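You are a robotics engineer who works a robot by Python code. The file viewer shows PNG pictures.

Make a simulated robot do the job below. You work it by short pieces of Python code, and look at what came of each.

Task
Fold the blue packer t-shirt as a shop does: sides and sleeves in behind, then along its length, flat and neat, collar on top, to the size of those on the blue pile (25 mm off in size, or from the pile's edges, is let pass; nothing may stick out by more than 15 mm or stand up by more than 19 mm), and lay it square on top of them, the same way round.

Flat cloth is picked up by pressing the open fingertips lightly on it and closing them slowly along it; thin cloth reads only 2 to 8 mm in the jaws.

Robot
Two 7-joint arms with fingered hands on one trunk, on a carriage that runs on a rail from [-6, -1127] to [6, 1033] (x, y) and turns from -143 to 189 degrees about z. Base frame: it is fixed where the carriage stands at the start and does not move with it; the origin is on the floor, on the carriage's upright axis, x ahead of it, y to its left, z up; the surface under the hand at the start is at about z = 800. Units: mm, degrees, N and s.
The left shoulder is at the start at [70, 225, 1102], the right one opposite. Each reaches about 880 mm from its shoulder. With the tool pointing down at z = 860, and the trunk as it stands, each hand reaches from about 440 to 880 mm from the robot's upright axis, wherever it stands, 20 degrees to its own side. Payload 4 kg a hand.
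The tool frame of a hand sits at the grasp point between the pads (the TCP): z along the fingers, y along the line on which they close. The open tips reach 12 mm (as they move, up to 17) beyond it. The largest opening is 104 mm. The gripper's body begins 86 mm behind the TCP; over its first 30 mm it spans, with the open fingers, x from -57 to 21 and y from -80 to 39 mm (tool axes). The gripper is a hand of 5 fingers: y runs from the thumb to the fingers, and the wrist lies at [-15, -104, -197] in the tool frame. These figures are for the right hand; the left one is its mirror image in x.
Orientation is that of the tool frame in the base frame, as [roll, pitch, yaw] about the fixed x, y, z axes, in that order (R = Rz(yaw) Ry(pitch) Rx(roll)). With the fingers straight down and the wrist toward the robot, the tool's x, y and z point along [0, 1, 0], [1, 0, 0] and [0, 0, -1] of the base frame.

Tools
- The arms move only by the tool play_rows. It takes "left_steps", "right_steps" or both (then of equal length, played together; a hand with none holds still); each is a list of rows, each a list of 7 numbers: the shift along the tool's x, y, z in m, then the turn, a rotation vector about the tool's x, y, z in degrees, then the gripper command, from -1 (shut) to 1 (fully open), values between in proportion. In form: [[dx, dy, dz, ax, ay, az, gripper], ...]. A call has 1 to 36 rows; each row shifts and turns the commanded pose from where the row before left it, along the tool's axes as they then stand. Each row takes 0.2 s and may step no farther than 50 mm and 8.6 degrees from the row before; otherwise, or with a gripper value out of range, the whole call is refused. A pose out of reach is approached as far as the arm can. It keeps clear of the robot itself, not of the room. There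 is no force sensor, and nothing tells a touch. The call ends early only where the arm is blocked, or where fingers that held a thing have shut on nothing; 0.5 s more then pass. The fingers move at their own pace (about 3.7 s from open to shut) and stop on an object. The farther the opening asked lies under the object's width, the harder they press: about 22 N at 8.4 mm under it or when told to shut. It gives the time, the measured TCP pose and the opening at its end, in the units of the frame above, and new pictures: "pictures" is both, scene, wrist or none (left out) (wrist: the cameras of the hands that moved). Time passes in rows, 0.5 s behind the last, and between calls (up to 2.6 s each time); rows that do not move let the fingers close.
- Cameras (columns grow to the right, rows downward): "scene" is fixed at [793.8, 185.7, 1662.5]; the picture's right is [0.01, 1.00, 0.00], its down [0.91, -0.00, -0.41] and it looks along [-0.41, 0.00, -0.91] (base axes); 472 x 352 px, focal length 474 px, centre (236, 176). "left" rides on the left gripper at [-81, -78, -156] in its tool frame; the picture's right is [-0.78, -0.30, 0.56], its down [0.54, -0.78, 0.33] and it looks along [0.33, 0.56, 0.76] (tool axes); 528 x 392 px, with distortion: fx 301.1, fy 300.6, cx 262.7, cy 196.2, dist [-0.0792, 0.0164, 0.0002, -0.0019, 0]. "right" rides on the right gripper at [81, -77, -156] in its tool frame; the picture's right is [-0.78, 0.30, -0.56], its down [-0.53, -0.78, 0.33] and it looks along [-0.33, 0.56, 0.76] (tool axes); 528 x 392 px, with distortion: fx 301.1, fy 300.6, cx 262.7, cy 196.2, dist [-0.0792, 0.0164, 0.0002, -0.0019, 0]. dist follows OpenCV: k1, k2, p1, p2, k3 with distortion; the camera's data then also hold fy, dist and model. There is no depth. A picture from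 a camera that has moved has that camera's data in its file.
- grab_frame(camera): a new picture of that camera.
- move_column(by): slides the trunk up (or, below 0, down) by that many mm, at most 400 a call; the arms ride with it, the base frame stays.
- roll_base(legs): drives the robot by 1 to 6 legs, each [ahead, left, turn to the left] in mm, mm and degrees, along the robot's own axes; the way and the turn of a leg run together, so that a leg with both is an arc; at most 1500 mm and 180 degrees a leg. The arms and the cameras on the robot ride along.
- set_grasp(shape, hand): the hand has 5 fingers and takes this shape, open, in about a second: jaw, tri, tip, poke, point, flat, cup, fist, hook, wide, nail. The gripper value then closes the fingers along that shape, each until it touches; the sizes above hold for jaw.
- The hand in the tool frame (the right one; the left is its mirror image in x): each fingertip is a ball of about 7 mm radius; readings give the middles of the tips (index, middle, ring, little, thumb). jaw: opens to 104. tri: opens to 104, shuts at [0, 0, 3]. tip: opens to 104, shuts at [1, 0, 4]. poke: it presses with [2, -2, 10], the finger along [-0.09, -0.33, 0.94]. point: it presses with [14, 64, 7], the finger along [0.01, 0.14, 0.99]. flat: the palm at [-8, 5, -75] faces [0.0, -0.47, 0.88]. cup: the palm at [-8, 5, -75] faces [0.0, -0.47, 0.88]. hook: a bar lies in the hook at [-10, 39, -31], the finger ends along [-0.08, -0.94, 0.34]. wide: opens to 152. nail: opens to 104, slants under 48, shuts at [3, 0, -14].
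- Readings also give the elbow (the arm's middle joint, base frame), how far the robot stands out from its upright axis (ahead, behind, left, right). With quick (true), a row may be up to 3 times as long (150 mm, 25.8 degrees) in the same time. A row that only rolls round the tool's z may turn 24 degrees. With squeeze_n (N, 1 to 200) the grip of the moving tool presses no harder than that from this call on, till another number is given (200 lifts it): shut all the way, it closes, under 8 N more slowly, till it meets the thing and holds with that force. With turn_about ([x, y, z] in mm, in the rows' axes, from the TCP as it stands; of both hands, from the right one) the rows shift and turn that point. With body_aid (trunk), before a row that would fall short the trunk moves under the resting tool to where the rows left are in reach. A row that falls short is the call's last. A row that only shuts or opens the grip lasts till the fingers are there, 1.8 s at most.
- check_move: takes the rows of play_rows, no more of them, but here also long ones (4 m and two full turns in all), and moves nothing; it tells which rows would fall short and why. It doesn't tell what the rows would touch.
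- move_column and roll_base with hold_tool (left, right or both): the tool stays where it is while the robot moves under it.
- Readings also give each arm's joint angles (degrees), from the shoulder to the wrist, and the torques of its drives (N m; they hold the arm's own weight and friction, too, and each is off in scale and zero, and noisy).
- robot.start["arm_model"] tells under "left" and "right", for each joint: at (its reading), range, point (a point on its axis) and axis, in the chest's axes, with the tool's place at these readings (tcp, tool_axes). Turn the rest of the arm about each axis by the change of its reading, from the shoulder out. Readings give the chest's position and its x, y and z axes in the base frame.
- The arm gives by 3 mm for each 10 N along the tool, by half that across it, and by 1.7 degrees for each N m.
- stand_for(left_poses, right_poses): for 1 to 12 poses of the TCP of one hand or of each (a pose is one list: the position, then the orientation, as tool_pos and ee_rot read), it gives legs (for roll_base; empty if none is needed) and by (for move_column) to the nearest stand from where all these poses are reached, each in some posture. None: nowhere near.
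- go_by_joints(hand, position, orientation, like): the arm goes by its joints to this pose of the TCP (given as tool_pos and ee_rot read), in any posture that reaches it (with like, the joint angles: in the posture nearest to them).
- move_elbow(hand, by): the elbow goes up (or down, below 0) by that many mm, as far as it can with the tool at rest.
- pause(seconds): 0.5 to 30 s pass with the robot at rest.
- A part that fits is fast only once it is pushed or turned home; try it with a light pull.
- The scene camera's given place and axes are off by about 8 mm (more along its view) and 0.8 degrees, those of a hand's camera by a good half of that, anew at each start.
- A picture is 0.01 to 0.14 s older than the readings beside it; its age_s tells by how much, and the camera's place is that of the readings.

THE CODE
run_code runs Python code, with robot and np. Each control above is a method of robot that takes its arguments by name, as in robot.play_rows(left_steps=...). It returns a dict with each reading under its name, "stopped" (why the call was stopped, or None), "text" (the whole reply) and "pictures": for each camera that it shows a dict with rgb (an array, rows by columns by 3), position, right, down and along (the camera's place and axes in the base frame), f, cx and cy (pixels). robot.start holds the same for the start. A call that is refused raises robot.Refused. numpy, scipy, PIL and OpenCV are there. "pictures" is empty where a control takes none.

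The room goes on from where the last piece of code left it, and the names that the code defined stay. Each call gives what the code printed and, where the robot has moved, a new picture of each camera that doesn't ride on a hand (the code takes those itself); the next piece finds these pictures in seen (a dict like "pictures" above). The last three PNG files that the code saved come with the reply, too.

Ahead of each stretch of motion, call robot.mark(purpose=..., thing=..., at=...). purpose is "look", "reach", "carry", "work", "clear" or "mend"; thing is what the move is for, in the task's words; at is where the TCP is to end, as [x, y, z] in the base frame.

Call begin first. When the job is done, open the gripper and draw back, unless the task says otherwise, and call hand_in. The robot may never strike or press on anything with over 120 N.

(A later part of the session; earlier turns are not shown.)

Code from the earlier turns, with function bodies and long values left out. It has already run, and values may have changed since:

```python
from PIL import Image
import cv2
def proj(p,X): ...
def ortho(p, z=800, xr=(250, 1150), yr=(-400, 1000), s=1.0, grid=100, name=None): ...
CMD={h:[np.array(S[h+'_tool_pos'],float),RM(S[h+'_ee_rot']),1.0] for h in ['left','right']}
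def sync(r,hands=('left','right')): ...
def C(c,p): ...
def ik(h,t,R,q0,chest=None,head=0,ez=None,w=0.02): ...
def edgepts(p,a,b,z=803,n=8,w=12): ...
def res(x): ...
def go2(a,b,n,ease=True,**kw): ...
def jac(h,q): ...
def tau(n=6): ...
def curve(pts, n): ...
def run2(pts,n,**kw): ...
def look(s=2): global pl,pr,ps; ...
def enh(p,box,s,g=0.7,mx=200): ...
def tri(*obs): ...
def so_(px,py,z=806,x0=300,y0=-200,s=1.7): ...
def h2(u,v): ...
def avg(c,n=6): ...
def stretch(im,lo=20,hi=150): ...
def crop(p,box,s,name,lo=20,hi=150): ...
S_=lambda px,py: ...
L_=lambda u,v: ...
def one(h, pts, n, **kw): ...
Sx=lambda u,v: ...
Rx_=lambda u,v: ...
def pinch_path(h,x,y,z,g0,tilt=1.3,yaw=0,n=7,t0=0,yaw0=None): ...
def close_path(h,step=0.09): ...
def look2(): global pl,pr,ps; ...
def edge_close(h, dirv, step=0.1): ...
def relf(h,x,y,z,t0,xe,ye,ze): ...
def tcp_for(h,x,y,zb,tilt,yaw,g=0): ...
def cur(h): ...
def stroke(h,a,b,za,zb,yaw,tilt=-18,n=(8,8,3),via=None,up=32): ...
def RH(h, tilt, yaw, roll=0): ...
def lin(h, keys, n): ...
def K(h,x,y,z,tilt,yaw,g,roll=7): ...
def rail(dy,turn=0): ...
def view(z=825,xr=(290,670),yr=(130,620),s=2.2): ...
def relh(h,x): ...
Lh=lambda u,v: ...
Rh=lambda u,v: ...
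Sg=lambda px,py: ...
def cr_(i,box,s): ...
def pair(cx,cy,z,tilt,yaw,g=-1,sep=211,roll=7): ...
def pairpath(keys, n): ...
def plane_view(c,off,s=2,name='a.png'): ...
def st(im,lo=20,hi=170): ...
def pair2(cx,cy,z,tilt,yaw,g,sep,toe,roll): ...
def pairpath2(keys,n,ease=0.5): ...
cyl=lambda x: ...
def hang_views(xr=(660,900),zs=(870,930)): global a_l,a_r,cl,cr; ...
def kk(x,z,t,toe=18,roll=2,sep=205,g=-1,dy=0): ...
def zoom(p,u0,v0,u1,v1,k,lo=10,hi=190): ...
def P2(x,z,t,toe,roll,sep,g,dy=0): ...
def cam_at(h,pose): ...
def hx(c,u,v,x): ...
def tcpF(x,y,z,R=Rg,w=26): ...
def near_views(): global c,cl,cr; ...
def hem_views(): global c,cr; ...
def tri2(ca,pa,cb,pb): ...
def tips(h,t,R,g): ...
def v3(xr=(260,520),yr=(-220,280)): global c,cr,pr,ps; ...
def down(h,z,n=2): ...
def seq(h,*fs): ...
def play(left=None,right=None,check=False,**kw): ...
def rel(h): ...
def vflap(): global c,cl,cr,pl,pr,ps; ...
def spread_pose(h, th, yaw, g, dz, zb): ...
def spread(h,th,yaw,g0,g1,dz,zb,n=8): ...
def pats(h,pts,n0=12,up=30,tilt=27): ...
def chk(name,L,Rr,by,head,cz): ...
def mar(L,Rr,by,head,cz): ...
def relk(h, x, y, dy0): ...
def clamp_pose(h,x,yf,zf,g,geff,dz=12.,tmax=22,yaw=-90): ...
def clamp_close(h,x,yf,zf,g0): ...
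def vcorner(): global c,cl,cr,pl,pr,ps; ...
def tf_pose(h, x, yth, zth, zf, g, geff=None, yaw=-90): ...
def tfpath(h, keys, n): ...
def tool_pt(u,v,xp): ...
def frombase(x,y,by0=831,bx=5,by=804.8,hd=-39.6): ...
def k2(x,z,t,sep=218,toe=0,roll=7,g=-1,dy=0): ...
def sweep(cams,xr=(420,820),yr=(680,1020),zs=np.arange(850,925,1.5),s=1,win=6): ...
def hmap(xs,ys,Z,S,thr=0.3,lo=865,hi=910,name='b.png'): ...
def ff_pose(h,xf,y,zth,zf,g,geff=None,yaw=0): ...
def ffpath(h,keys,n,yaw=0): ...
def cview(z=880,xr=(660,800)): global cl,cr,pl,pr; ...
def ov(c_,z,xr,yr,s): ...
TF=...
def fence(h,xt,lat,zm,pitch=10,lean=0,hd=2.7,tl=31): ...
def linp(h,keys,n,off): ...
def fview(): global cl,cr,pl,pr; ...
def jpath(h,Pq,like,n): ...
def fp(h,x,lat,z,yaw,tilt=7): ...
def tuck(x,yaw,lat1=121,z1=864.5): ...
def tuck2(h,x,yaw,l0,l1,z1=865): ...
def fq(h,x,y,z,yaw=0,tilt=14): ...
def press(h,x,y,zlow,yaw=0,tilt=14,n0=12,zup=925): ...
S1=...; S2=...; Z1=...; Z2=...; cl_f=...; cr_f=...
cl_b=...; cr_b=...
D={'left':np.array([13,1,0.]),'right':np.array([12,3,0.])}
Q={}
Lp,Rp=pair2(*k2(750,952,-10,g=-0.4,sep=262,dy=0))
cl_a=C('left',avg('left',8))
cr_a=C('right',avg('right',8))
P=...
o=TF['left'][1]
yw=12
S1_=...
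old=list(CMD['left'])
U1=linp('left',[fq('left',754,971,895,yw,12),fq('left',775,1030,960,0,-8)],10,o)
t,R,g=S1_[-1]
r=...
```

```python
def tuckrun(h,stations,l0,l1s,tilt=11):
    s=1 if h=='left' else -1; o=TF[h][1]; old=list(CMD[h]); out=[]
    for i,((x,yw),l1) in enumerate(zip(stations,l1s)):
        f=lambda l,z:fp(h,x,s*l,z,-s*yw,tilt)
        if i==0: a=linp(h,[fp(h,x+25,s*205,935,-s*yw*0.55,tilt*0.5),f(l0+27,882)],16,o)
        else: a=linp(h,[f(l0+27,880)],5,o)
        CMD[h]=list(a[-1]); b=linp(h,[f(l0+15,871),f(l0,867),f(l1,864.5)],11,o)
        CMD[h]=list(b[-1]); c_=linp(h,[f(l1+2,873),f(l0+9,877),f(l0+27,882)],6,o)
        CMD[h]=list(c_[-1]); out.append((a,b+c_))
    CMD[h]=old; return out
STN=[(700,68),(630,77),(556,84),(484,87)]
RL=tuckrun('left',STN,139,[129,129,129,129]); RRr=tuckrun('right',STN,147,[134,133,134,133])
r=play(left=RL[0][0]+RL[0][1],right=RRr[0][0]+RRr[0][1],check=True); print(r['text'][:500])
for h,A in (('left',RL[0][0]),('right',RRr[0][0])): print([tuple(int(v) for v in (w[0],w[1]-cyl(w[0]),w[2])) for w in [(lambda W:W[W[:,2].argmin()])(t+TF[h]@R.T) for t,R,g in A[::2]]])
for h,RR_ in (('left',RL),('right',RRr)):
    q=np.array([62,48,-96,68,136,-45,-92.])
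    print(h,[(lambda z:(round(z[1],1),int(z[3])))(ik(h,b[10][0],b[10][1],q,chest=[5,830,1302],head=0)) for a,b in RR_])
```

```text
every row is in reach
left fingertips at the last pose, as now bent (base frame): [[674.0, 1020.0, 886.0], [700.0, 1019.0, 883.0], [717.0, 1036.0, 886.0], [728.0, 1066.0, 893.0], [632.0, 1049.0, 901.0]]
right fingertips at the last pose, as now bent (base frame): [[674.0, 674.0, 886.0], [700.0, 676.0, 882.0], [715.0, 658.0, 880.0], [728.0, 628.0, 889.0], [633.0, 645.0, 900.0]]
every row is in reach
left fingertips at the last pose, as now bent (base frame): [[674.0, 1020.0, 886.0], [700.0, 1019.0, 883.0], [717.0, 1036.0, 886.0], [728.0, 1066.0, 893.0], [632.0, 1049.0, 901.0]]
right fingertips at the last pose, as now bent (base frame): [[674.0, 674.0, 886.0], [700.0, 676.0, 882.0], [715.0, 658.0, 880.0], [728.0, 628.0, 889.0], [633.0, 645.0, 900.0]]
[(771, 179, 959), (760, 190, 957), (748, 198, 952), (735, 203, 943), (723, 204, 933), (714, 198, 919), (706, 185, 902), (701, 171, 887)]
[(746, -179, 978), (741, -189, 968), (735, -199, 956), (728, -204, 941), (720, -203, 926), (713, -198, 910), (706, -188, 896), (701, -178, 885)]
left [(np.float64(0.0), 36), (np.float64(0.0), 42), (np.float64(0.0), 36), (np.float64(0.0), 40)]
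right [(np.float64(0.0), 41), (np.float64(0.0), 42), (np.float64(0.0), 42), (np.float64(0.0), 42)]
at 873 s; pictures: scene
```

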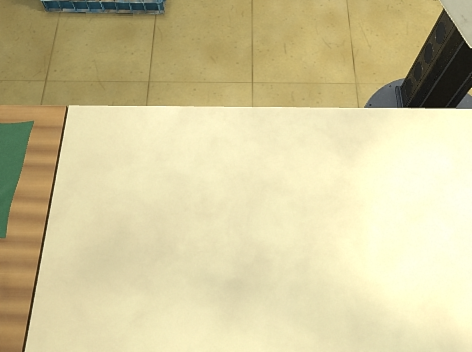

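```python
RRr=tuckrun('right',STN,147,[142,134,134,133])
for i,((aL,bL),(aR,bR)) in enumerate(zip(RL,RRr)):
    r=play(left=aL+bL,right=aR+bR,check=True)
    if not r['text'].startswith('every'): print(i,r['text'][:600]); break
    robot.mark(purpose='work',thing='blue packer t-shirt, side folds',at=[int(v) for v in bL[10][0]])
    r=play(left=aL+bL,right=aR+bR)
cl_2=C('left',avg('left',4)); cr_2=C('right',avg('right',4))
Image.fromarray(np.hstack([st(cl_2['rgb'],10,200),st(cr_2['rgb'],10,200)])).resize((1584,588),Image.BICUBIC).save('h.png')
```

```text
every row is in reach
left fingertips at the last pose, as now bent (base frame): [[674.0, 1020.0, 886.0], [700.0, 1019.0, 883.0], [717.0, 1036.0, 886.0], [728.0, 1066.0, 893.0], [632.0, 1049.0, 901.0]]
right fingertips at the last pose, as now bent (base frame): [[675.0, 674.0, 886.0], [700.0, 676.0, 882.0], [715.0, 658.0, 880.0], [728.0, 628.0, 889.0], [633.0, 645.0, 900.0]]
t 880.5 stopped None
left [652.3, 1107.7, 843.6] [168.7, -0.2, 22.2] w 0.0 cmd [ 652.1 1107.4  843.1] q [58.1, 35.8, -78.4, 37.8, 135.0, -56.2, -94.7] tau [15.47, 6.37, 3.42, 0.33, 0.72, -0.08, -0.11] elb [323.0, 1233.0, 1154.0]
right [652.3, 585.9, 843.1] [169.2, 0.1, 158.0] w 0.0 cmd [652.1 587.5 843.1] q [58.2, 34.3, -79.0, 43.3, 131.2, -51.5, -89.0] tau [18.13, 3.63, 4.75, 2.87, 0.76, 0.02, 0.05] elb [323.0, 425.0, 1151.0]
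base [5.3, 830.6, -0.1] [5.1, 826.6, 1302.1]
every row is in reach
left fingertips at the last pose, as now bent (base frame): [[605.0, 1020.0, 886.0], [629.0, 1015.0, 884.0], [649.0, 1030.0, 886.0], [665.0, 1058.0, 893.0], [568.0, 1056.0, 901.0]]
right fingertips at the last pose, as now bent (base frame): [[605.0, 667.0, 886.0], [630.0, 673.0, 882.0], [648.0, 657.0, 881.0], [665.0, 629.0, 889.0], [568.0, 632.0, 900.0]]
t 885.2 stopped None
left [597.3, 1110.2, 843.9] [168.8, -0.2, 13.1] w 0.0 cmd [ 596.8 1110.5  843.1] q [56.6, 44.0, -81.2, 51.6, 135.5, -57.2, -97.8] tau [14.55, 7.19, 3.98, 0.28, 0.74, -0.21, -0.14] elb [294.0, 1272.0, 1162.0]
right [596.6, 577.3, 843.3] [169.3, 0.2, 167.1] w 0.0 cmd [596.8 577.8 843.1] q [56.0, 42.2, -80.0, 55.7, 130.9, -53.9, -92.6] tau [16.44, 5.12, 5.43, 2.09, 0.78, -0.13, 0.02] elb [295.0, 387.0, 1157.0]
base [5.3, 830.7, -0.1] [5.0, 826.7, 1302.0]
every row is in reach
left fingertips at the last pose, as now bent (base frame): [[532.0, 1020.0, 885.0], [556.0, 1012.0, 883.0], [577.0, 1024.0, 886.0], [597.0, 1050.0, 893.0], [500.0, 1059.0, 900.0]]
right fingertips at the last pose, as now bent (base frame): [[532.0, 660.0, 886.0], [556.0, 669.0, 882.0], [576.0, 656.0, 881.0], [595.0, 630.0, 889.0], [500.0, 621.0, 900.0]]
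t 890.0 stopped None
left [534.9, 1110.6, 843.4] [169.1, 0.1, 6.3] w 0.0 cmd [ 534.8 1110.4  843.1] q [53.0, 52.0, -80.8, 65.8, 133.0, -56.5, -98.7] tau [13.13, 8.8, 4.21, 0.75, 0.69, -0.12, -0.06] elb [258.0, 1307.0, 1170.0]
right [534.5, 570.5, 843.2] [169.0, -0.1, 173.9] w 0.0 cmd [534.8 571.  843.1] q [53.5, 50.2, -81.7, 68.3, 131.2, -53.8, -95.4] tau [13.86, 5.32, 5.16, 2.19, 0.78, -0.08, -0.02] elb [262.0, 352.0, 1166.0]
base [5.3, 830.6, -0.1] [5.1, 826.6, 1302.5]
every row is in reach
left fingertips at the last pose, as now bent (base frame): [[461.0, 1018.0, 885.0], [485.0, 1009.0, 883.0], [506.0, 1019.0, 885.0], [527.0, 1044.0, 893.0], [431.0, 1059.0, 900.0]]
right fingertips at the last pose, as now bent (base frame): [[461.0, 655.0, 886.0], [484.0, 665.0, 882.0], [505.0, 653.0, 881.0], [525.0, 629.0, 890.0], [431.0, 615.0, 900.0]]
t 895.0 stopped None
left [468.2, 1108.1, 843.0] [169.0, -0.2, 3.1] w 0.0 cmd [ 468.  1108.   843.1] q [49.8, 60.8, -83.3, 80.6, 133.0, -51.0, -99.7] tau [10.76, 10.2, 4.35, 0.71, 0.63, -0.17, -0.06] elb [218.0, 1338.0, 1186.0]
right [467.7, 565.6, 843.5] [169.0, 0.0, 176.9] w 0.0 cmd [468.  566.7 843.1] q [49.3, 59.1, -82.2, 82.4, 129.8, -49.6, -95.9] tau [12.29, 6.65, 5.55, 2.92, 0.65, -0.16, 0.07] elb [220.0, 319.0, 1180.0]
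base [5.3, 830.6, -0.1] [4.9, 826.6, 1302.9]
at 895 s; pictures: scene, h.png
```

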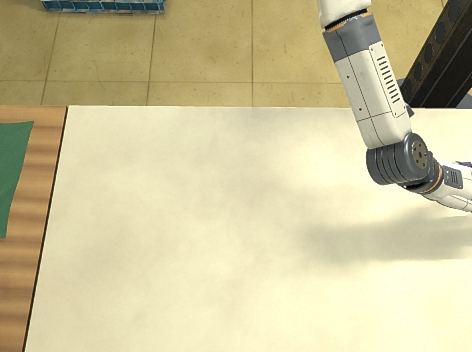

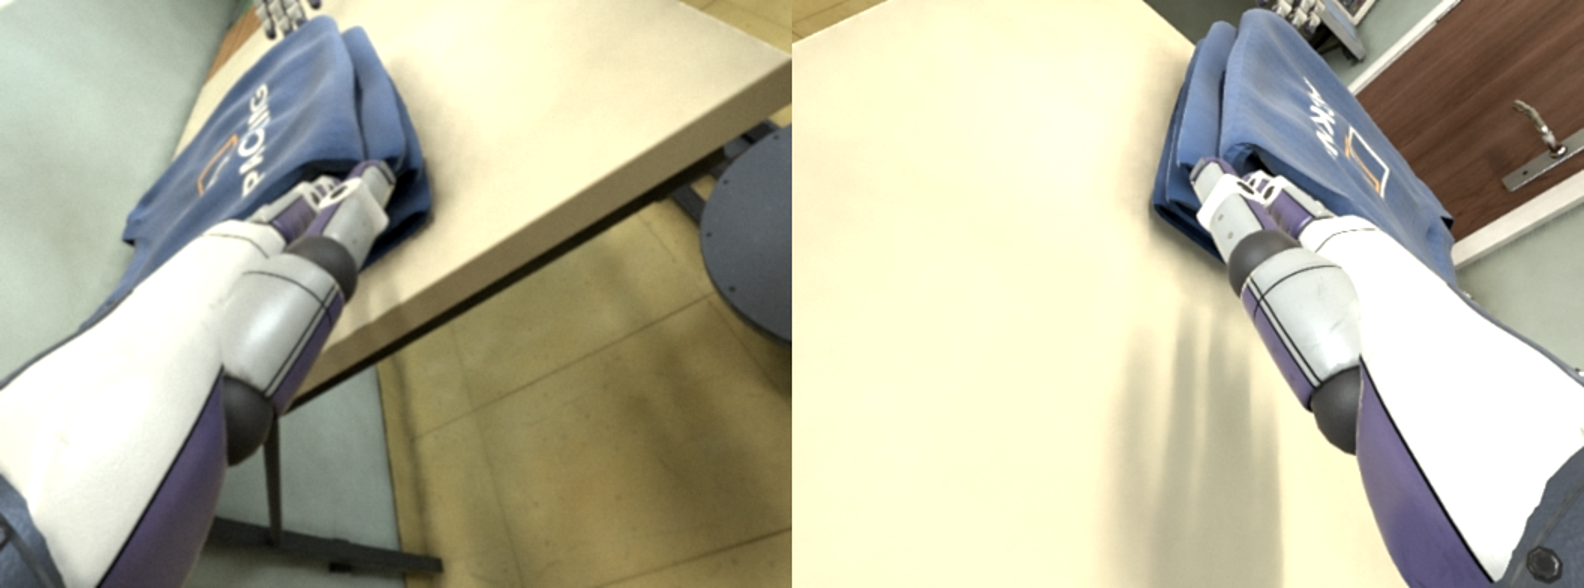

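```python
robot.mark(purpose='clear',thing='blue packer t-shirt',at=[546,1032,1030])
Lp,Rp=pair2(*k2(555,1030,-16,g=1,sep=385))
L=linp('left',[fp('left',520,212,945,-52,4),Lp],16,TF['left'][1]); Rr=linp('right',[fp('right',520,-212,945,52,4),Rp],16,TF['right'][1])
r=play(left=L,right=Rr,check=True); print(r['text'][:30])
def final_views():
    global cl_b,cr_b,cl_f,cr_f,Z1,S1,Z2,S2
    cl_b=C('left',avg('left',10)); cr_b=C('right',avg('right',10)); print(np.round(cl_b['position']),np.round(cr_b['position']))
    Image.fromarray(np.hstack([ov(c_,870,(410,810),yr,2.7) for c_,yr in ((cr_b,(670,880)),(cl_b,(830,1040)))])).save('a.png')
    L,Rr=pairpath2([k2(555,1030,-16,g=1,sep=385),k2(430,1065,-5,g=1,sep=385)],10,ease=0.7)
    r=play(left=L,right=Rr,check=True); assert r['text'].startswith('every'),r['text'][:500]
    r=play(left=L,right=Rr)
    cl_f=C('left',avg('left',10)); cr_f=C('right',avg('right',10)); print(np.round(cl_f['position']),np.round(cr_f['position']))
    xs,ys,Z1,S1=sweep([cl_b,cl_f],yr=(830,1020),zs=np.arange(850,915,1.0),win=7); hmap(xs,ys,Z1,S1,0.4,name='b1.png')
    xs,ys2,Z2,S2=sweep([cr_b,cr_f],yr=(680,870),zs=np.arange(850,915,1.0),win=7); hmap(xs,ys2,Z2,S2,0.4,name='b2.png')
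    Image.fromarray(np.hstack([np.array(Image.open(n)) for n in ('b2.png','b1.png')])).save('b.png')
    Image.open('a.png').save('a.png')
    Image.fromarray(np.hstack([st(cl_f['rgb'],10,200),st(cr_f['rgb'],10,200)])).resize((1584,588),Image.BICUBIC).save('h.png')
if r['text'].startswith('every'):
    r=play(left=L,right=Rr); final_views()
else: print(r['text'][:600])
```

```text
every row is in reach
left fingertips at the last pose, as now bent (base frame): [[646.0, 1030.0, 1029.0], [653.0, 1052.0, 1018.0], [644.0, 1075.0, 1023.0], [625.0, 1098.0, 1037.0], [616.0, 1005.0, 1065.0]]
right fingertips at the last pose, as now bent (base frame): [[663.0, 669.0, 1029.0], [672.0, 648.0, 1018.0], [662.0, 626.0, 1019.0], [646.0, 600.0, 1035.0], [630.0, 692.0, 1064.0]]
every row is in reach
left fin
t 898.7 stopped None
left [546.3, 1037.3, 1030.0] [-163.9, 7.2, 93.0] w 0.0 cmd [ 545.9 1036.9 1030. ] q [78.3, 54.7, -85.0, 106.6, 68.4, -70.1, 59.0] tau [12.83, 3.54, 5.24, 0.37, -0.24, 0.46, -0.09] elb [286.0, 1317.0, 1261.0]
right [564.9, 652.6, 1029.7] [-163.6, -6.9, 92.6] w 0.0 cmd [ 564.1  652.4 1030. ] q [79.0, 47.1, -85.1, 100.9, 69.7, -70.2, 54.3] tau [16.36, 1.82, 6.72, 1.98, -0.4, 0.46, 0.02] elb [315.0, 365.0, 1258.0]
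base [5.3, 830.6, -0.1] [5.4, 826.6, 1302.8]
[ 521.  976. 1209.] [ 535.  710. 1210.]
every row is in reach
left fingertips at the last pose, as now bent (base frame): [[519.0, 1026.0, 1082.0], [528.0, 1049.0, 1073.0], [518.0, 1071.0, 1076.0], [496.0, 1093.0, 1087.0], [484.0, 1000.0, 1111.0]]
right fingertips at the last pose, as now bent (base frame): [[536.0, 661.0, 1083.0], [547.0, 639.0, 1073.0], [537.0, 618.0, 1072.0], [518.0, 593.0, 1085.0], [498.0, 684.0, 1111.0]]
t 901.3 stopped None
left [421.3, 1031.3, 1065.2] [-175.2, 7.2, 92.9] w 0.0 cmd [ 420.9 1031.1 1065. ] q [75.7, 70.0, -82.8, 141.0, 52.2, -75.4, 79.9] tau [8.78, 2.96, 4.19, 0.02, -0.34, 0.38, -0.17] elb [209.0, 1363.0, 1271.0]
right [439.2, 646.8, 1064.9] [-175.1, -6.7, 92.7] w 0.0 cmd [ 439.1  646.5 1065. ] q [78.5, 63.7, -85.0, 136.6, 53.8, -73.9, 75.7] tau [10.54, 2.05, 5.84, 1.25, -0.55, 0.37, 0.02] elb [238.0, 305.0, 1270.0]
base [5.3, 830.6, -0.1] [5.2, 826.7, 1301.5]
[ 364.  967. 1235.] [ 375.  705. 1236.]
at 901 s; pictures: scene, b.png, a.png, h.png
```

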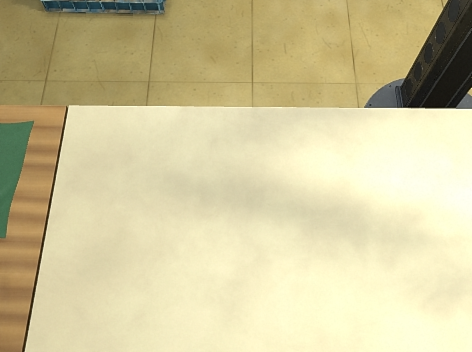

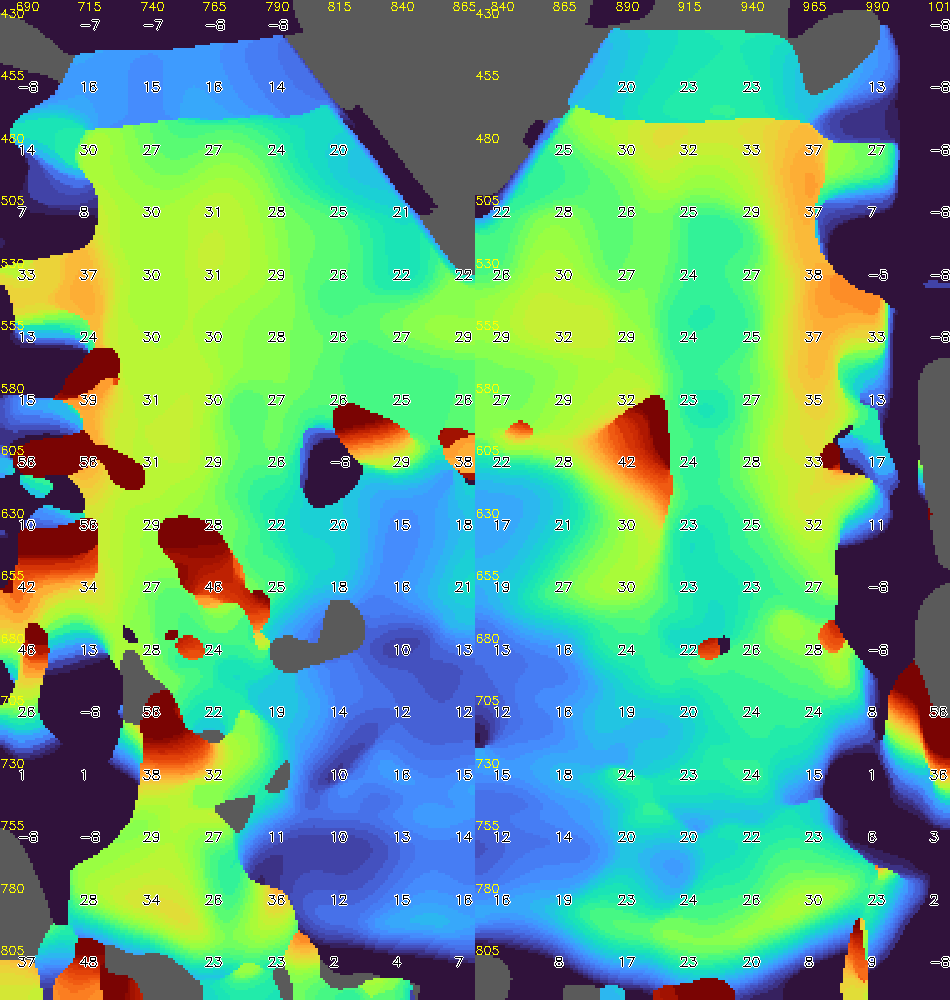

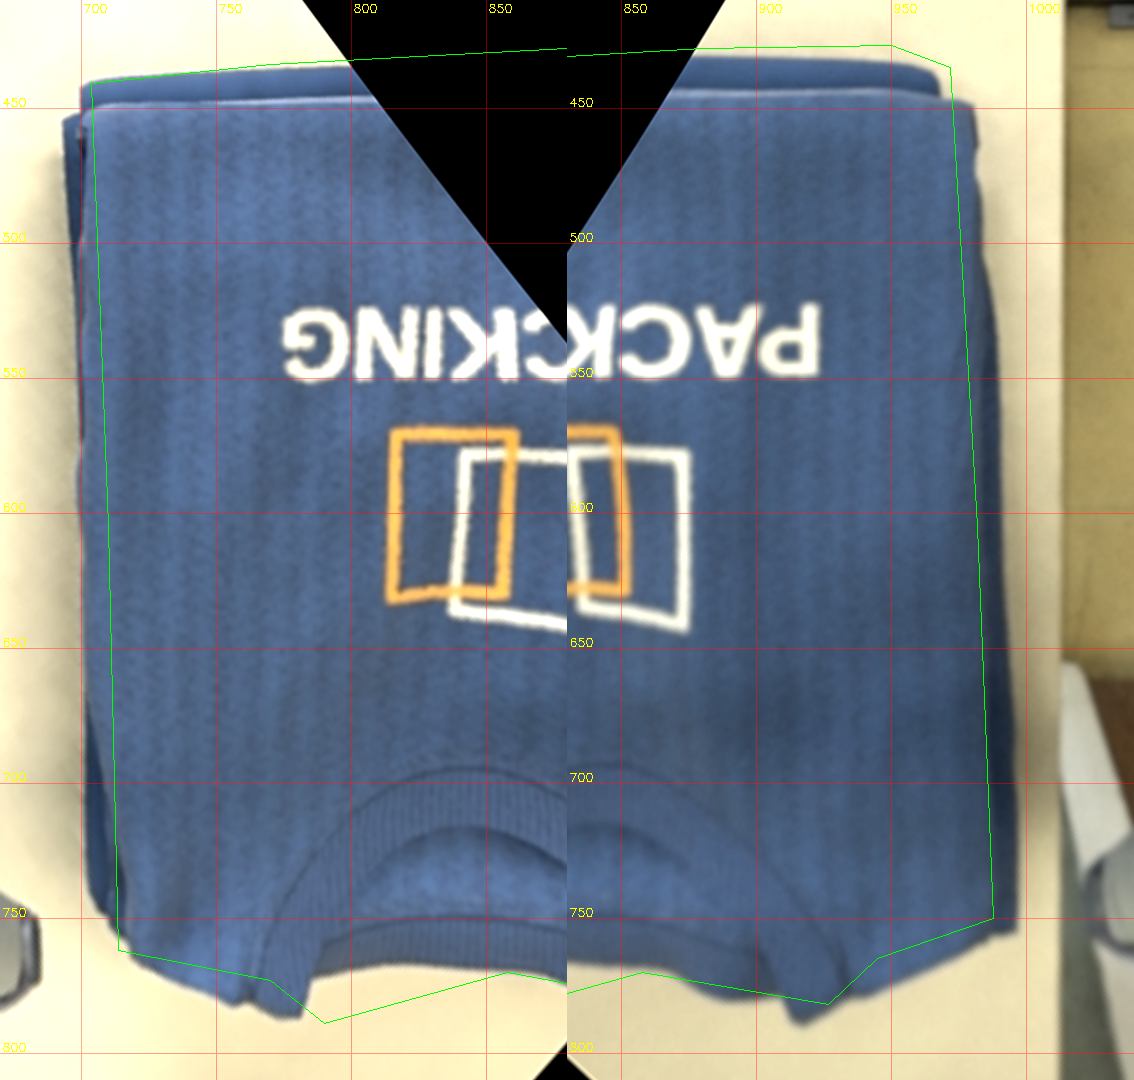

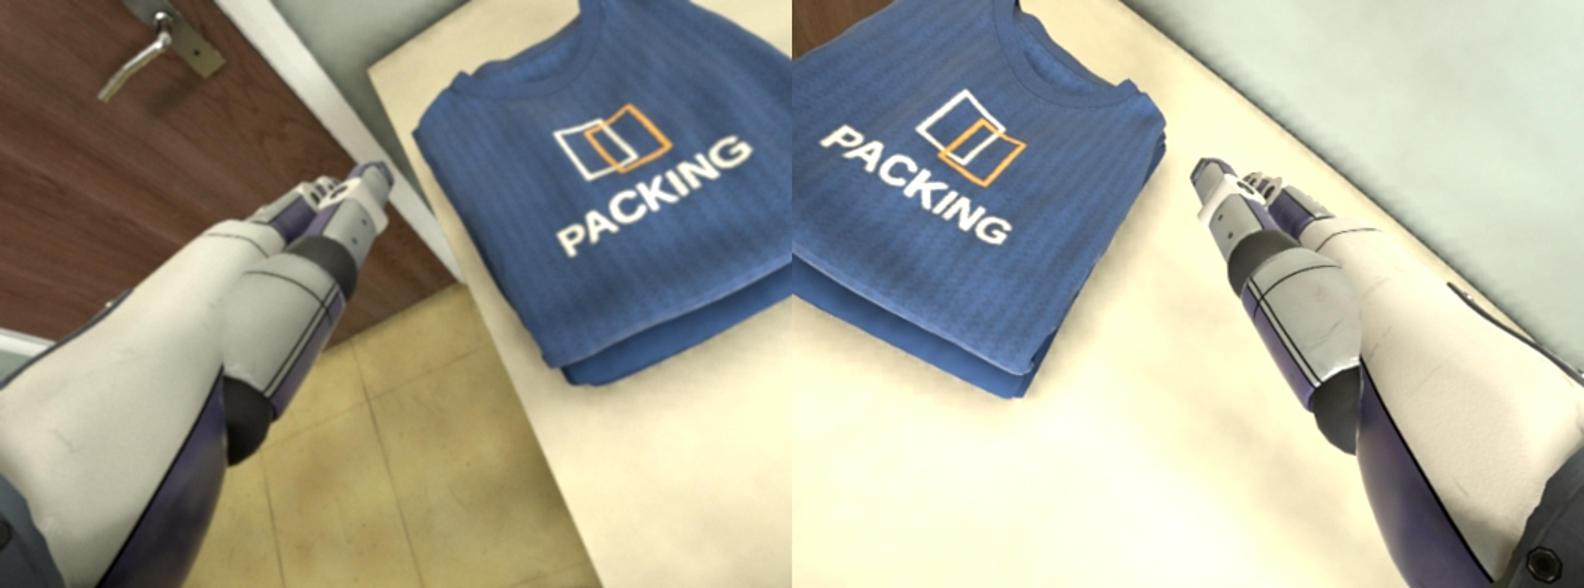

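```python
def edgerun(h,stations,lat,zl=866.5):
    s=1 if h=='left' else -1; o=TF[h][1]; old=list(CMD[h]); out=[]
    for i,(x,yw) in enumerate(stations):
        f=lambda z:fp(h,x,s*lat,z,-s*yw,7)
        a=linp(h,[fp(h,x+25,s*165,985,-s*yw*0.5,2),f(915)],17,o) if i==0 else linp(h,[f(913)],4,o)
        CMD[h]=list(a[-1]); b=linp(h,[f(zl)],6,o); b+=[b[-1]]*3
        CMD[h]=list(b[-1]); c_=linp(h,[f(913)],4,o); CMD[h]=list(c_[-1]); out.append((a,b+c_))
    CMD[h]=old; return out
STN=[(484,87),(548,86),(612,82)]
RL=edgerun('left',STN,124); RRr=edgerun('right',STN,131)
t,R,g=RL[1][1][6]; Wd=t+TF['left']@R.T; print([(int(w[0]),int(w[1]-cyl(w[0])),int(w[2])) for w in Wd])
for i,((aL,bL),(aR,bR)) in enumerate(zip(RL,RRr)):
    r=play(left=aL+bL,right=aR+bR,check=True)
    if not r['text'].startswith('every'): print(i,r['text'][:600]); break
    robot.mark(purpose='work',thing='blue packer t-shirt, side edges',at=[int(v) for v in bL[6][0]])
    r=play(left=aL+bL,right=aR+bR)
cl_2=C('left',avg('left',4)); cr_2=C('right',avg('right',4))
Image.fromarray(np.hstack([st(cl_2['rgb'],10,200),st(cr_2['rgb'],10,200)])).resize((1584,588),Image.BICUBIC).save('h.png')
```

```text
[(526, 130, 873), (548, 124, 866), (568, 130, 874), (588, 158, 878), (487, 178, 887)]
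every row is in reach
left fingertips at the last pose, as now bent (base frame): [[462.0, 975.0, 917.0], [485.0, 966.0, 913.0], [507.0, 977.0, 917.0], [527.0, 1001.0, 926.0], [431.0, 1015.0, 935.0]]
right fingertips at the last pose, as now bent (base frame): [[461.0, 699.0, 917.0], [484.0, 709.0, 913.0], [505.0, 697.0, 912.0], [525.0, 671.0, 922.0], [431.0, 659.0, 935.0]]
t 907.8 stopped None
left [467.9, 1068.7, 881.2] [172.9, -0.2, 3.0] w 95.9 cmd [ 467.9 1068.4  881.3] q [61.4, 61.9, -93.0, 92.0, 125.4, -44.9, -84.5] tau [10.92, 6.95, 4.77, 0.51, 0.65, 0.03, -0.14] elb [233.0, 1341.0, 1216.0]
right [468.1, 606.3, 881.6] [173.1, 0.1, 177.1] w 0.0 cmd [467.9 607.2 881.3] q [63.4, 59.3, -95.4, 93.1, 123.6, -42.8, -80.9] tau [12.33, 3.59, 6.48, 2.43, 0.68, 0.01, -0.09] elb [243.0, 319.0, 1215.0]
base [5.3, 830.6, -0.1] [4.9, 826.7, 1302.2]
every row is in reach
left fingertips at the last pose, as now bent (base frame): [[525.0, 978.0, 918.0], [549.0, 969.0, 913.0], [570.0, 980.0, 917.0], [590.0, 1005.0, 927.0], [494.0, 1017.0, 935.0]]
right fingertips at the last pose, as now bent (base frame): [[525.0, 703.0, 917.0], [548.0, 712.0, 913.0], [568.0, 699.0, 912.0], [589.0, 676.0, 923.0], [494.0, 664.0, 935.0]]
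t 911.7 stopped None
left [530.4, 1071.4, 881.9] [172.9, -0.1, 4.2] w 95.9 cmd [ 530.1 1071.1  881.3] q [62.7, 53.8, -90.2, 77.9, 128.3, -50.9, -87.0] tau [12.99, 5.76, 4.8, 0.3, 0.72, -0.01, -0.13] elb [270.0, 1313.0, 1203.0]
right [530.0, 609.8, 881.5] [173.2, 0.0, 176.2] w 0.0 cmd [530.1 610.5 881.3] q [63.7, 51.0, -91.5, 79.4, 126.0, -48.8, -83.1] tau [14.02, 3.3, 6.22, 1.91, 0.81, 0.02, 0.02] elb [279.0, 349.0, 1201.0]
base [5.3, 830.6, -0.1] [4.9, 826.7, 1302.8]
every row is in reach
left fingertips at the last pose, as now bent (base frame): [[589.0, 980.0, 918.0], [613.0, 972.0, 914.0], [633.0, 985.0, 917.0], [652.0, 1011.0, 927.0], [555.0, 1017.0, 935.0]]
right fingertips at the last pose, as now bent (base frame): [[588.0, 708.0, 917.0], [612.0, 715.0, 914.0], [633.0, 704.0, 917.0], [650.0, 676.0, 923.0], [555.0, 671.0, 935.0]]
t 915.7 stopped None
left [587.6, 1072.5, 881.0] [172.9, 0.1, 8.2] w 0.0 cmd [ 587.  1072.6  881.3] q [64.6, 46.1, -89.5, 63.9, 130.9, -54.1, -87.8] tau [14.56, 5.32, 4.69, 0.12, 0.72, -0.05, -0.14] elb [303.0, 1281.0, 1195.0]
right [587.8, 614.1, 881.3] [173.1, 0.0, 172.0] w 0.0 cmd [587.  615.  881.3] q [65.3, 43.3, -90.4, 66.1, 128.4, -51.3, -83.6] tau [16.32, 2.54, 5.95, 1.55, 0.72, -0.03, -0.02] elb [310.0, 382.0, 1193.0]
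base [5.3, 830.6, -0.1] [5.1, 826.6, 1302.1]
at 916 s; pictures: scene, h.png
```

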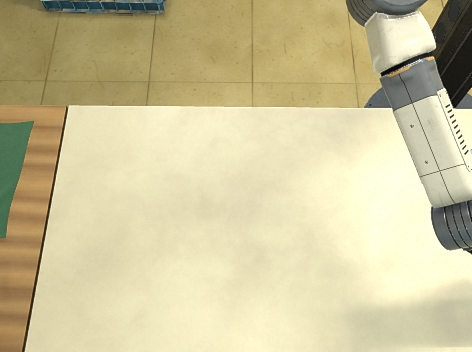

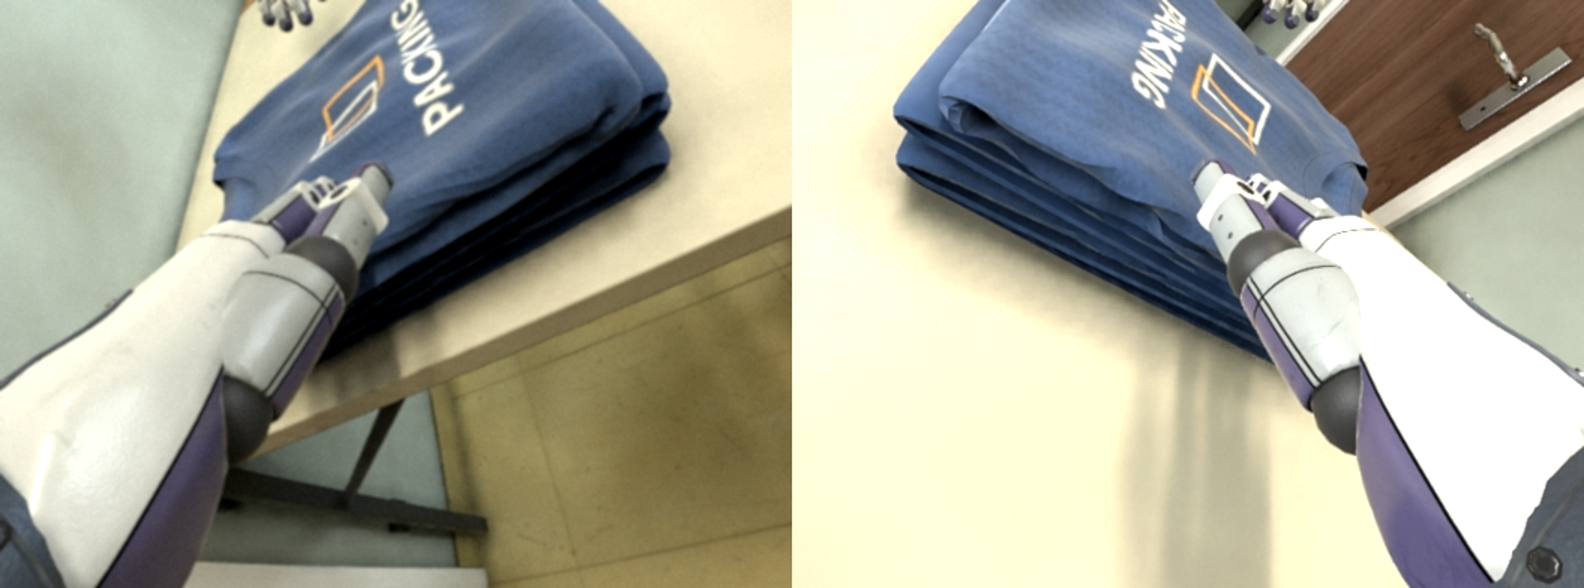

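```python
robot.mark(purpose='clear',thing='blue packer t-shirt',at=[421,1031,1065])
Lp,Rp=pair2(*k2(555,1030,-16,g=1,sep=385))
L=linp('left',[fp('left',630,165,975,-45,2),Lp],15,TF['left'][1]); Rr=linp('right',[fp('right',630,-165,975,45,2),Rp],15,TF['right'][1])
r=play(left=L,right=Rr,check=True); print(r['text'][:30])
if r['text'].startswith('every'):
    r=play(left=L,right=Rr); final_views()
else: print(r['text'][:600])
```

```text
every row is in reach
left fingertips at the last pose, as now bent (base frame): [[646.0, 1029.0, 1028.0], [650.0, 1050.0, 1016.0], [644.0, 1074.0, 1022.0], [625.0, 1097.0, 1037.0], [616.0, 1004.0, 1064.0]]
right fingertips at the last pose, as now bent (base frame): [[664.0, 670.0, 1028.0], [672.0, 648.0, 1017.0], [667.0, 625.0, 1022.0], [645.0, 601.0, 1034.0], [630.0, 692.0, 1064.0]]
every row is in reach
left fin
t 919.2 stopped None
left [546.1, 1037.2, 1029.7] [-164.3, 7.1, 92.8] w 0.0 cmd [ 545.9 1036.9 1030. ] q [95.7, 53.7, -107.3, 106.9, 73.8, -59.9, 62.9] tau [13.48, 0.31, 5.29, -0.39, -0.2, 0.53, -0.18] elb [293.0, 1313.0, 1317.0]
right [564.2, 652.9, 1030.0] [-163.9, -6.8, 92.6] w 0.0 cmd [ 564.1  652.4 1030. ] q [97.9, 45.5, -110.3, 101.3, 78.1, -57.1, 58.9] tau [15.32, -0.22, 6.78, 0.52, -0.36, 0.52, 0.02] elb [324.0, 371.0, 1329.0]
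base [5.3, 830.6, -0.1] [5.2, 826.8, 1301.5]
[ 520.  976. 1209.] [ 533.  711. 1210.]
every row is in reach
left fingertips at the last pose, as now bent (base frame): [[519.0, 1026.0, 1082.0], [525.0, 1047.0, 1070.0], [519.0, 1070.0, 1076.0], [496.0, 1093.0, 1087.0], [484.0, 999.0, 1111.0]]
right fingertips at the last pose, as now bent (base frame): [[539.0, 661.0, 1083.0], [547.0, 640.0, 1073.0], [541.0, 617.0, 1076.0], [517.0, 594.0, 1083.0], [498.0, 684.0, 1111.0]]
t 921.8 stopped None
left [421.2, 1030.4, 1064.7] [-175.1, 7.4, 92.6] w 0.0 cmd [ 420.9 1031.1 1065. ] q [97.8, 69.2, -107.4, 140.9, 52.6, -68.5, 85.1] tau [8.31, -0.38, 4.2, 0.03, -0.46, 0.17, -0.09] elb [215.0, 1362.0, 1316.0]
right [439.5, 647.2, 1064.9] [-175.2, -6.8, 92.8] w 0.0 cmd [ 439.1  646.5 1065. ] q [101.7, 62.1, -111.2, 136.6, 54.5, -64.6, 83.0] tau [10.42, -1.15, 5.45, 1.13, -0.53, 0.26, -0.03] elb [246.0, 309.0, 1332.0]
base [5.3, 830.6, -0.1] [5.3, 826.6, 1303.3]
[ 364.  967. 1235.] [ 375.  705. 1236.]
at 922 s; pictures: scene, b.png, a.png, h.png
```

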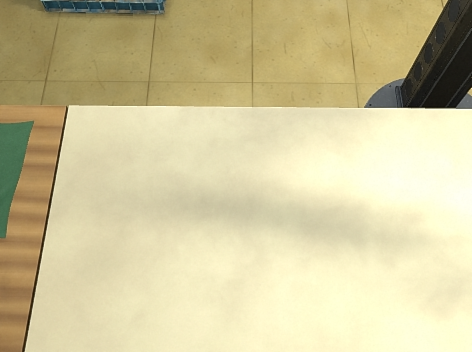

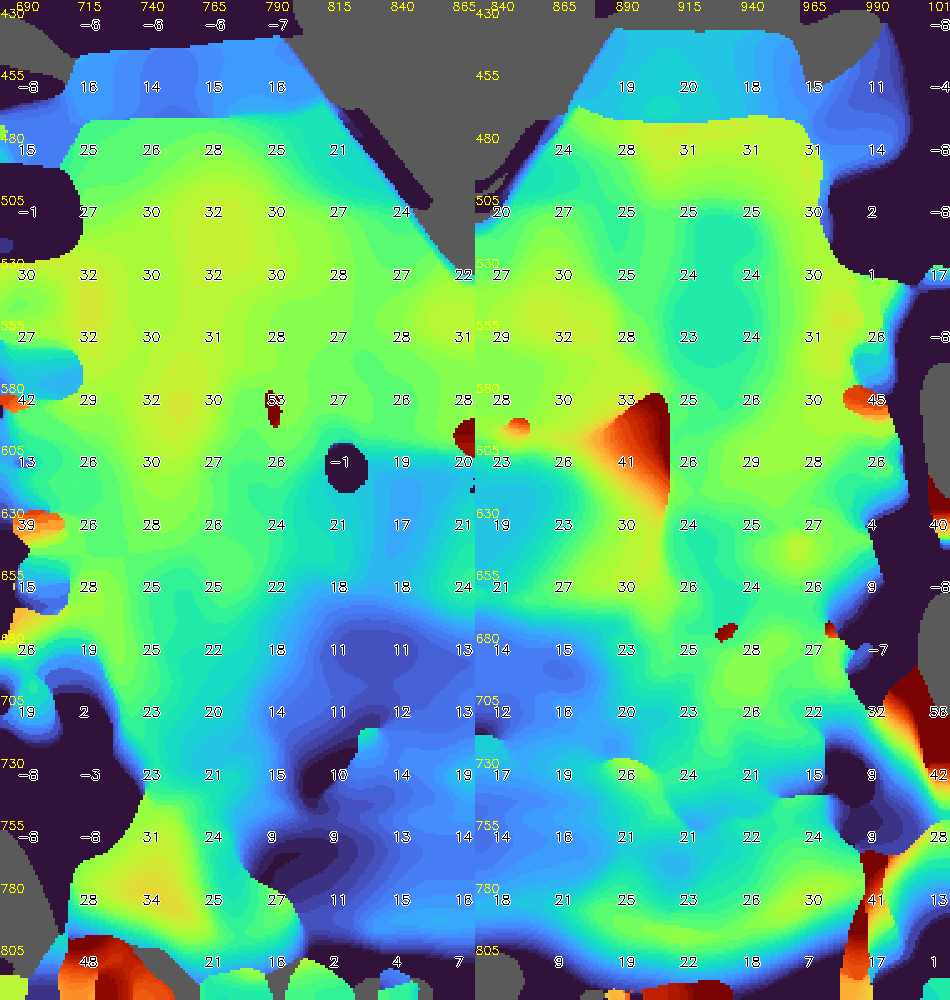

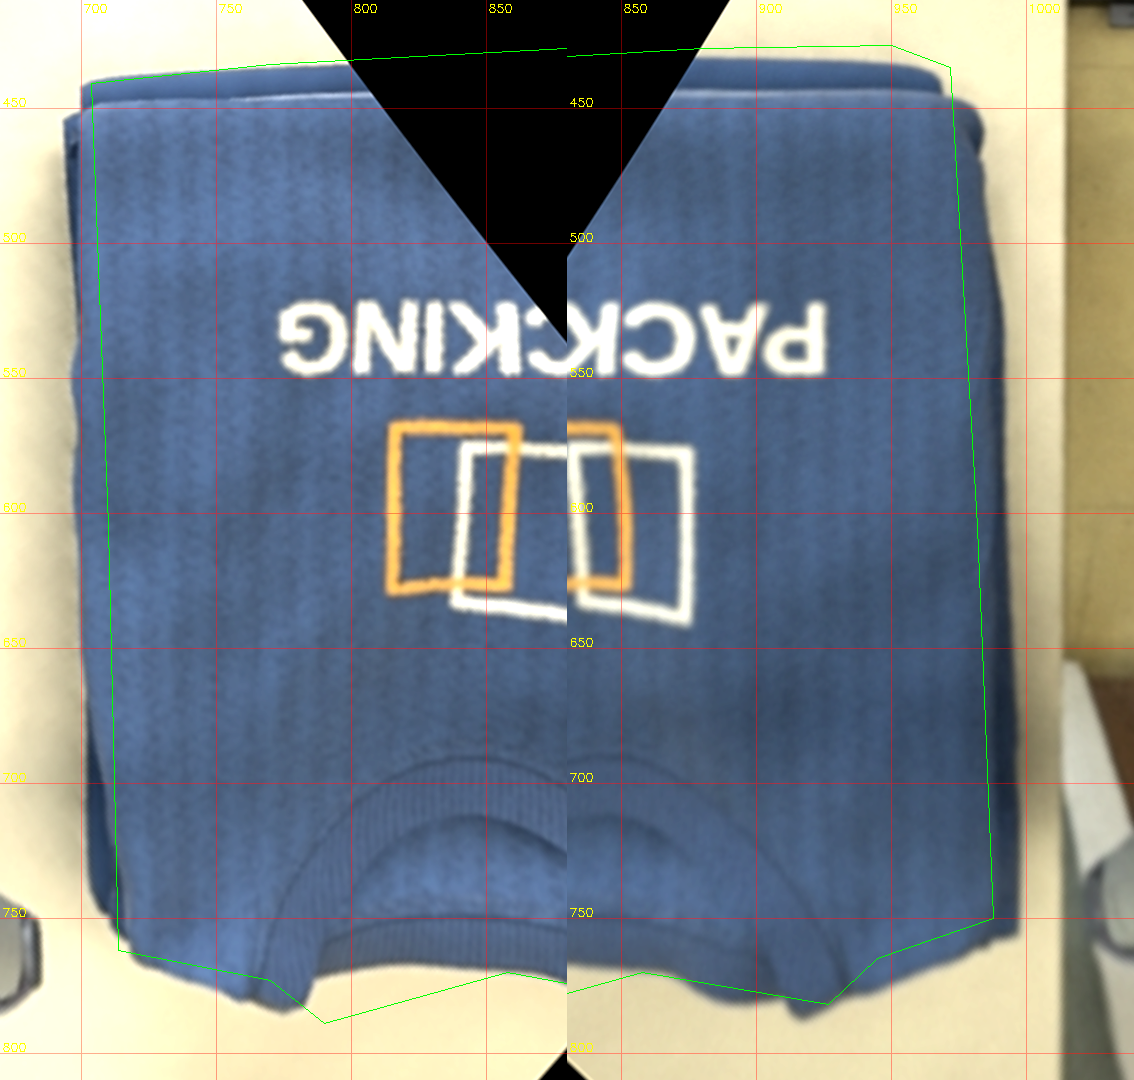

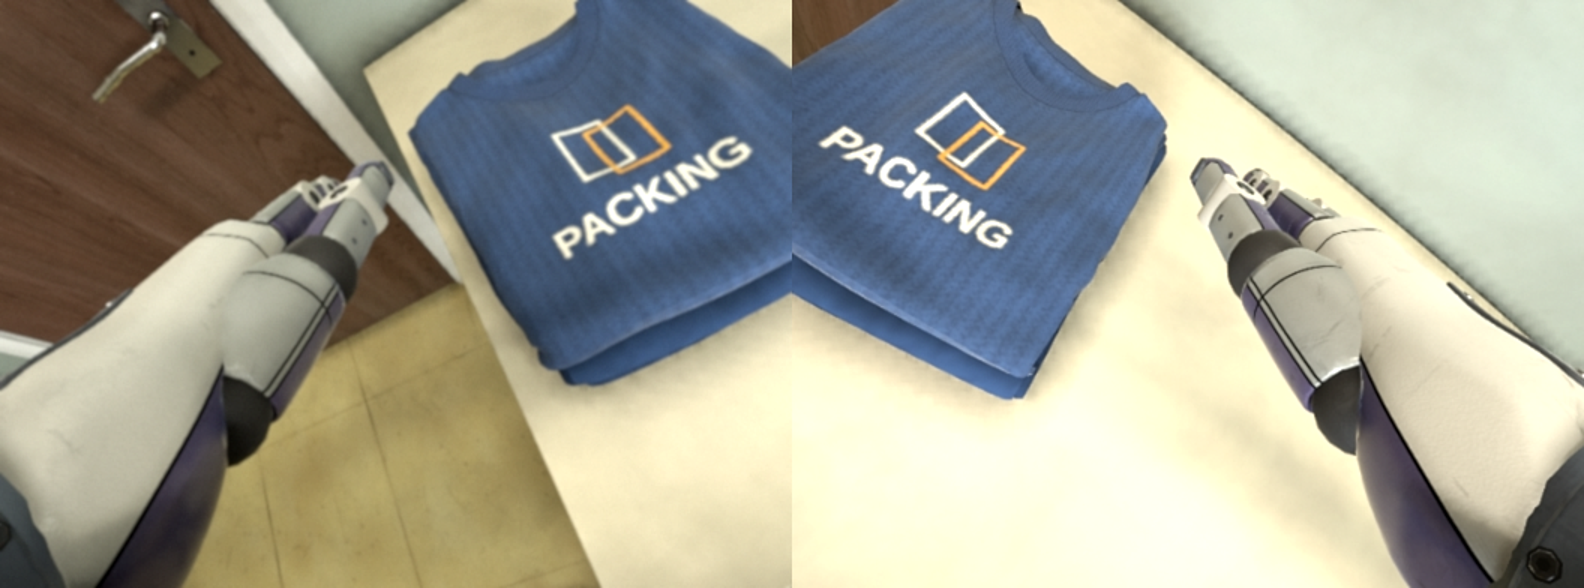

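```python
print(np.round(cl_2['position']),np.round(cr_2['position']))
def sv(c,sgn,lat,lo,hi,s=5,xr=(420,600),zr=(795,900)):
    xs=np.arange(xr[0],xr[1],1/s); zs=np.arange(zr[1],zr[0],-1/s); X,Z=np.meshgrid(xs,zs)
    uv=proj(c,np.dstack([X,cyl(X)+sgn*lat,Z])).astype(np.float32); im=st(cv2.remap(c['rgb'],uv[...,0],uv[...,1],cv2.INTER_CUBIC),lo,hi).copy(); ov_=im.copy()
    for v in range(xr[0],xr[1],20): cv2.line(ov_,(int((v-xr[0])*s),0),(int((v-xr[0])*s),im.shape[0]),(255,0,0),1); cv2.putText(ov_,str(v),(int((v-xr[0])*s)+2,12),0,0.45,(255,0,0),1)
    for v in range(800,zr[1],10): cv2.line(ov_,(0,int((zr[1]-v)*s)),(im.shape[1],int((zr[1]-v)*s)),(255,0,0),1); cv2.putText(ov_,str(v),(2,int((zr[1]-v)*s)-2),0,0.45,(255,0,0),1)
    return cv2.addWeighted(ov_,0.4,im,0.6,0)
Image.fromarray(np.hstack([sv(cl_2,1,135,0,90),sv(cr_2,-1,143,10,170)])).save('a.png')
xs,ys,Z,S=sweep([cl_b,cr_b,cl_f,cr_f,cl_2,cr_2],zs=np.arange(850,915,1.0),win=8); hmap(xs,ys,Z,S,0.25,name='b.png')
for (x,y) in ((590,890),(600,895),(610,900),(620,900)): print(x,y,Z[x-420,y-680]-858,round(S[x-420,y-680],2))
Image.fromarray(np.hstack([st(c_['rgb'],10,200)[:200,130:400] for c_ in (cl_2,)]+[st(cr_2['rgb'],10,200)[:200,130:400]])).resize((1620,600),Image.BICUBIC).save('h.png')
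```

```text
[ 494. 1153. 1027.] [ 496.  534. 1029.]
590 890 31.0 0.64
600 895 30.0 0.65
610 900 30.0 0.56
620 900 30.0 0.52
at 922 s; pictures: a.png, b.png, h.png
```

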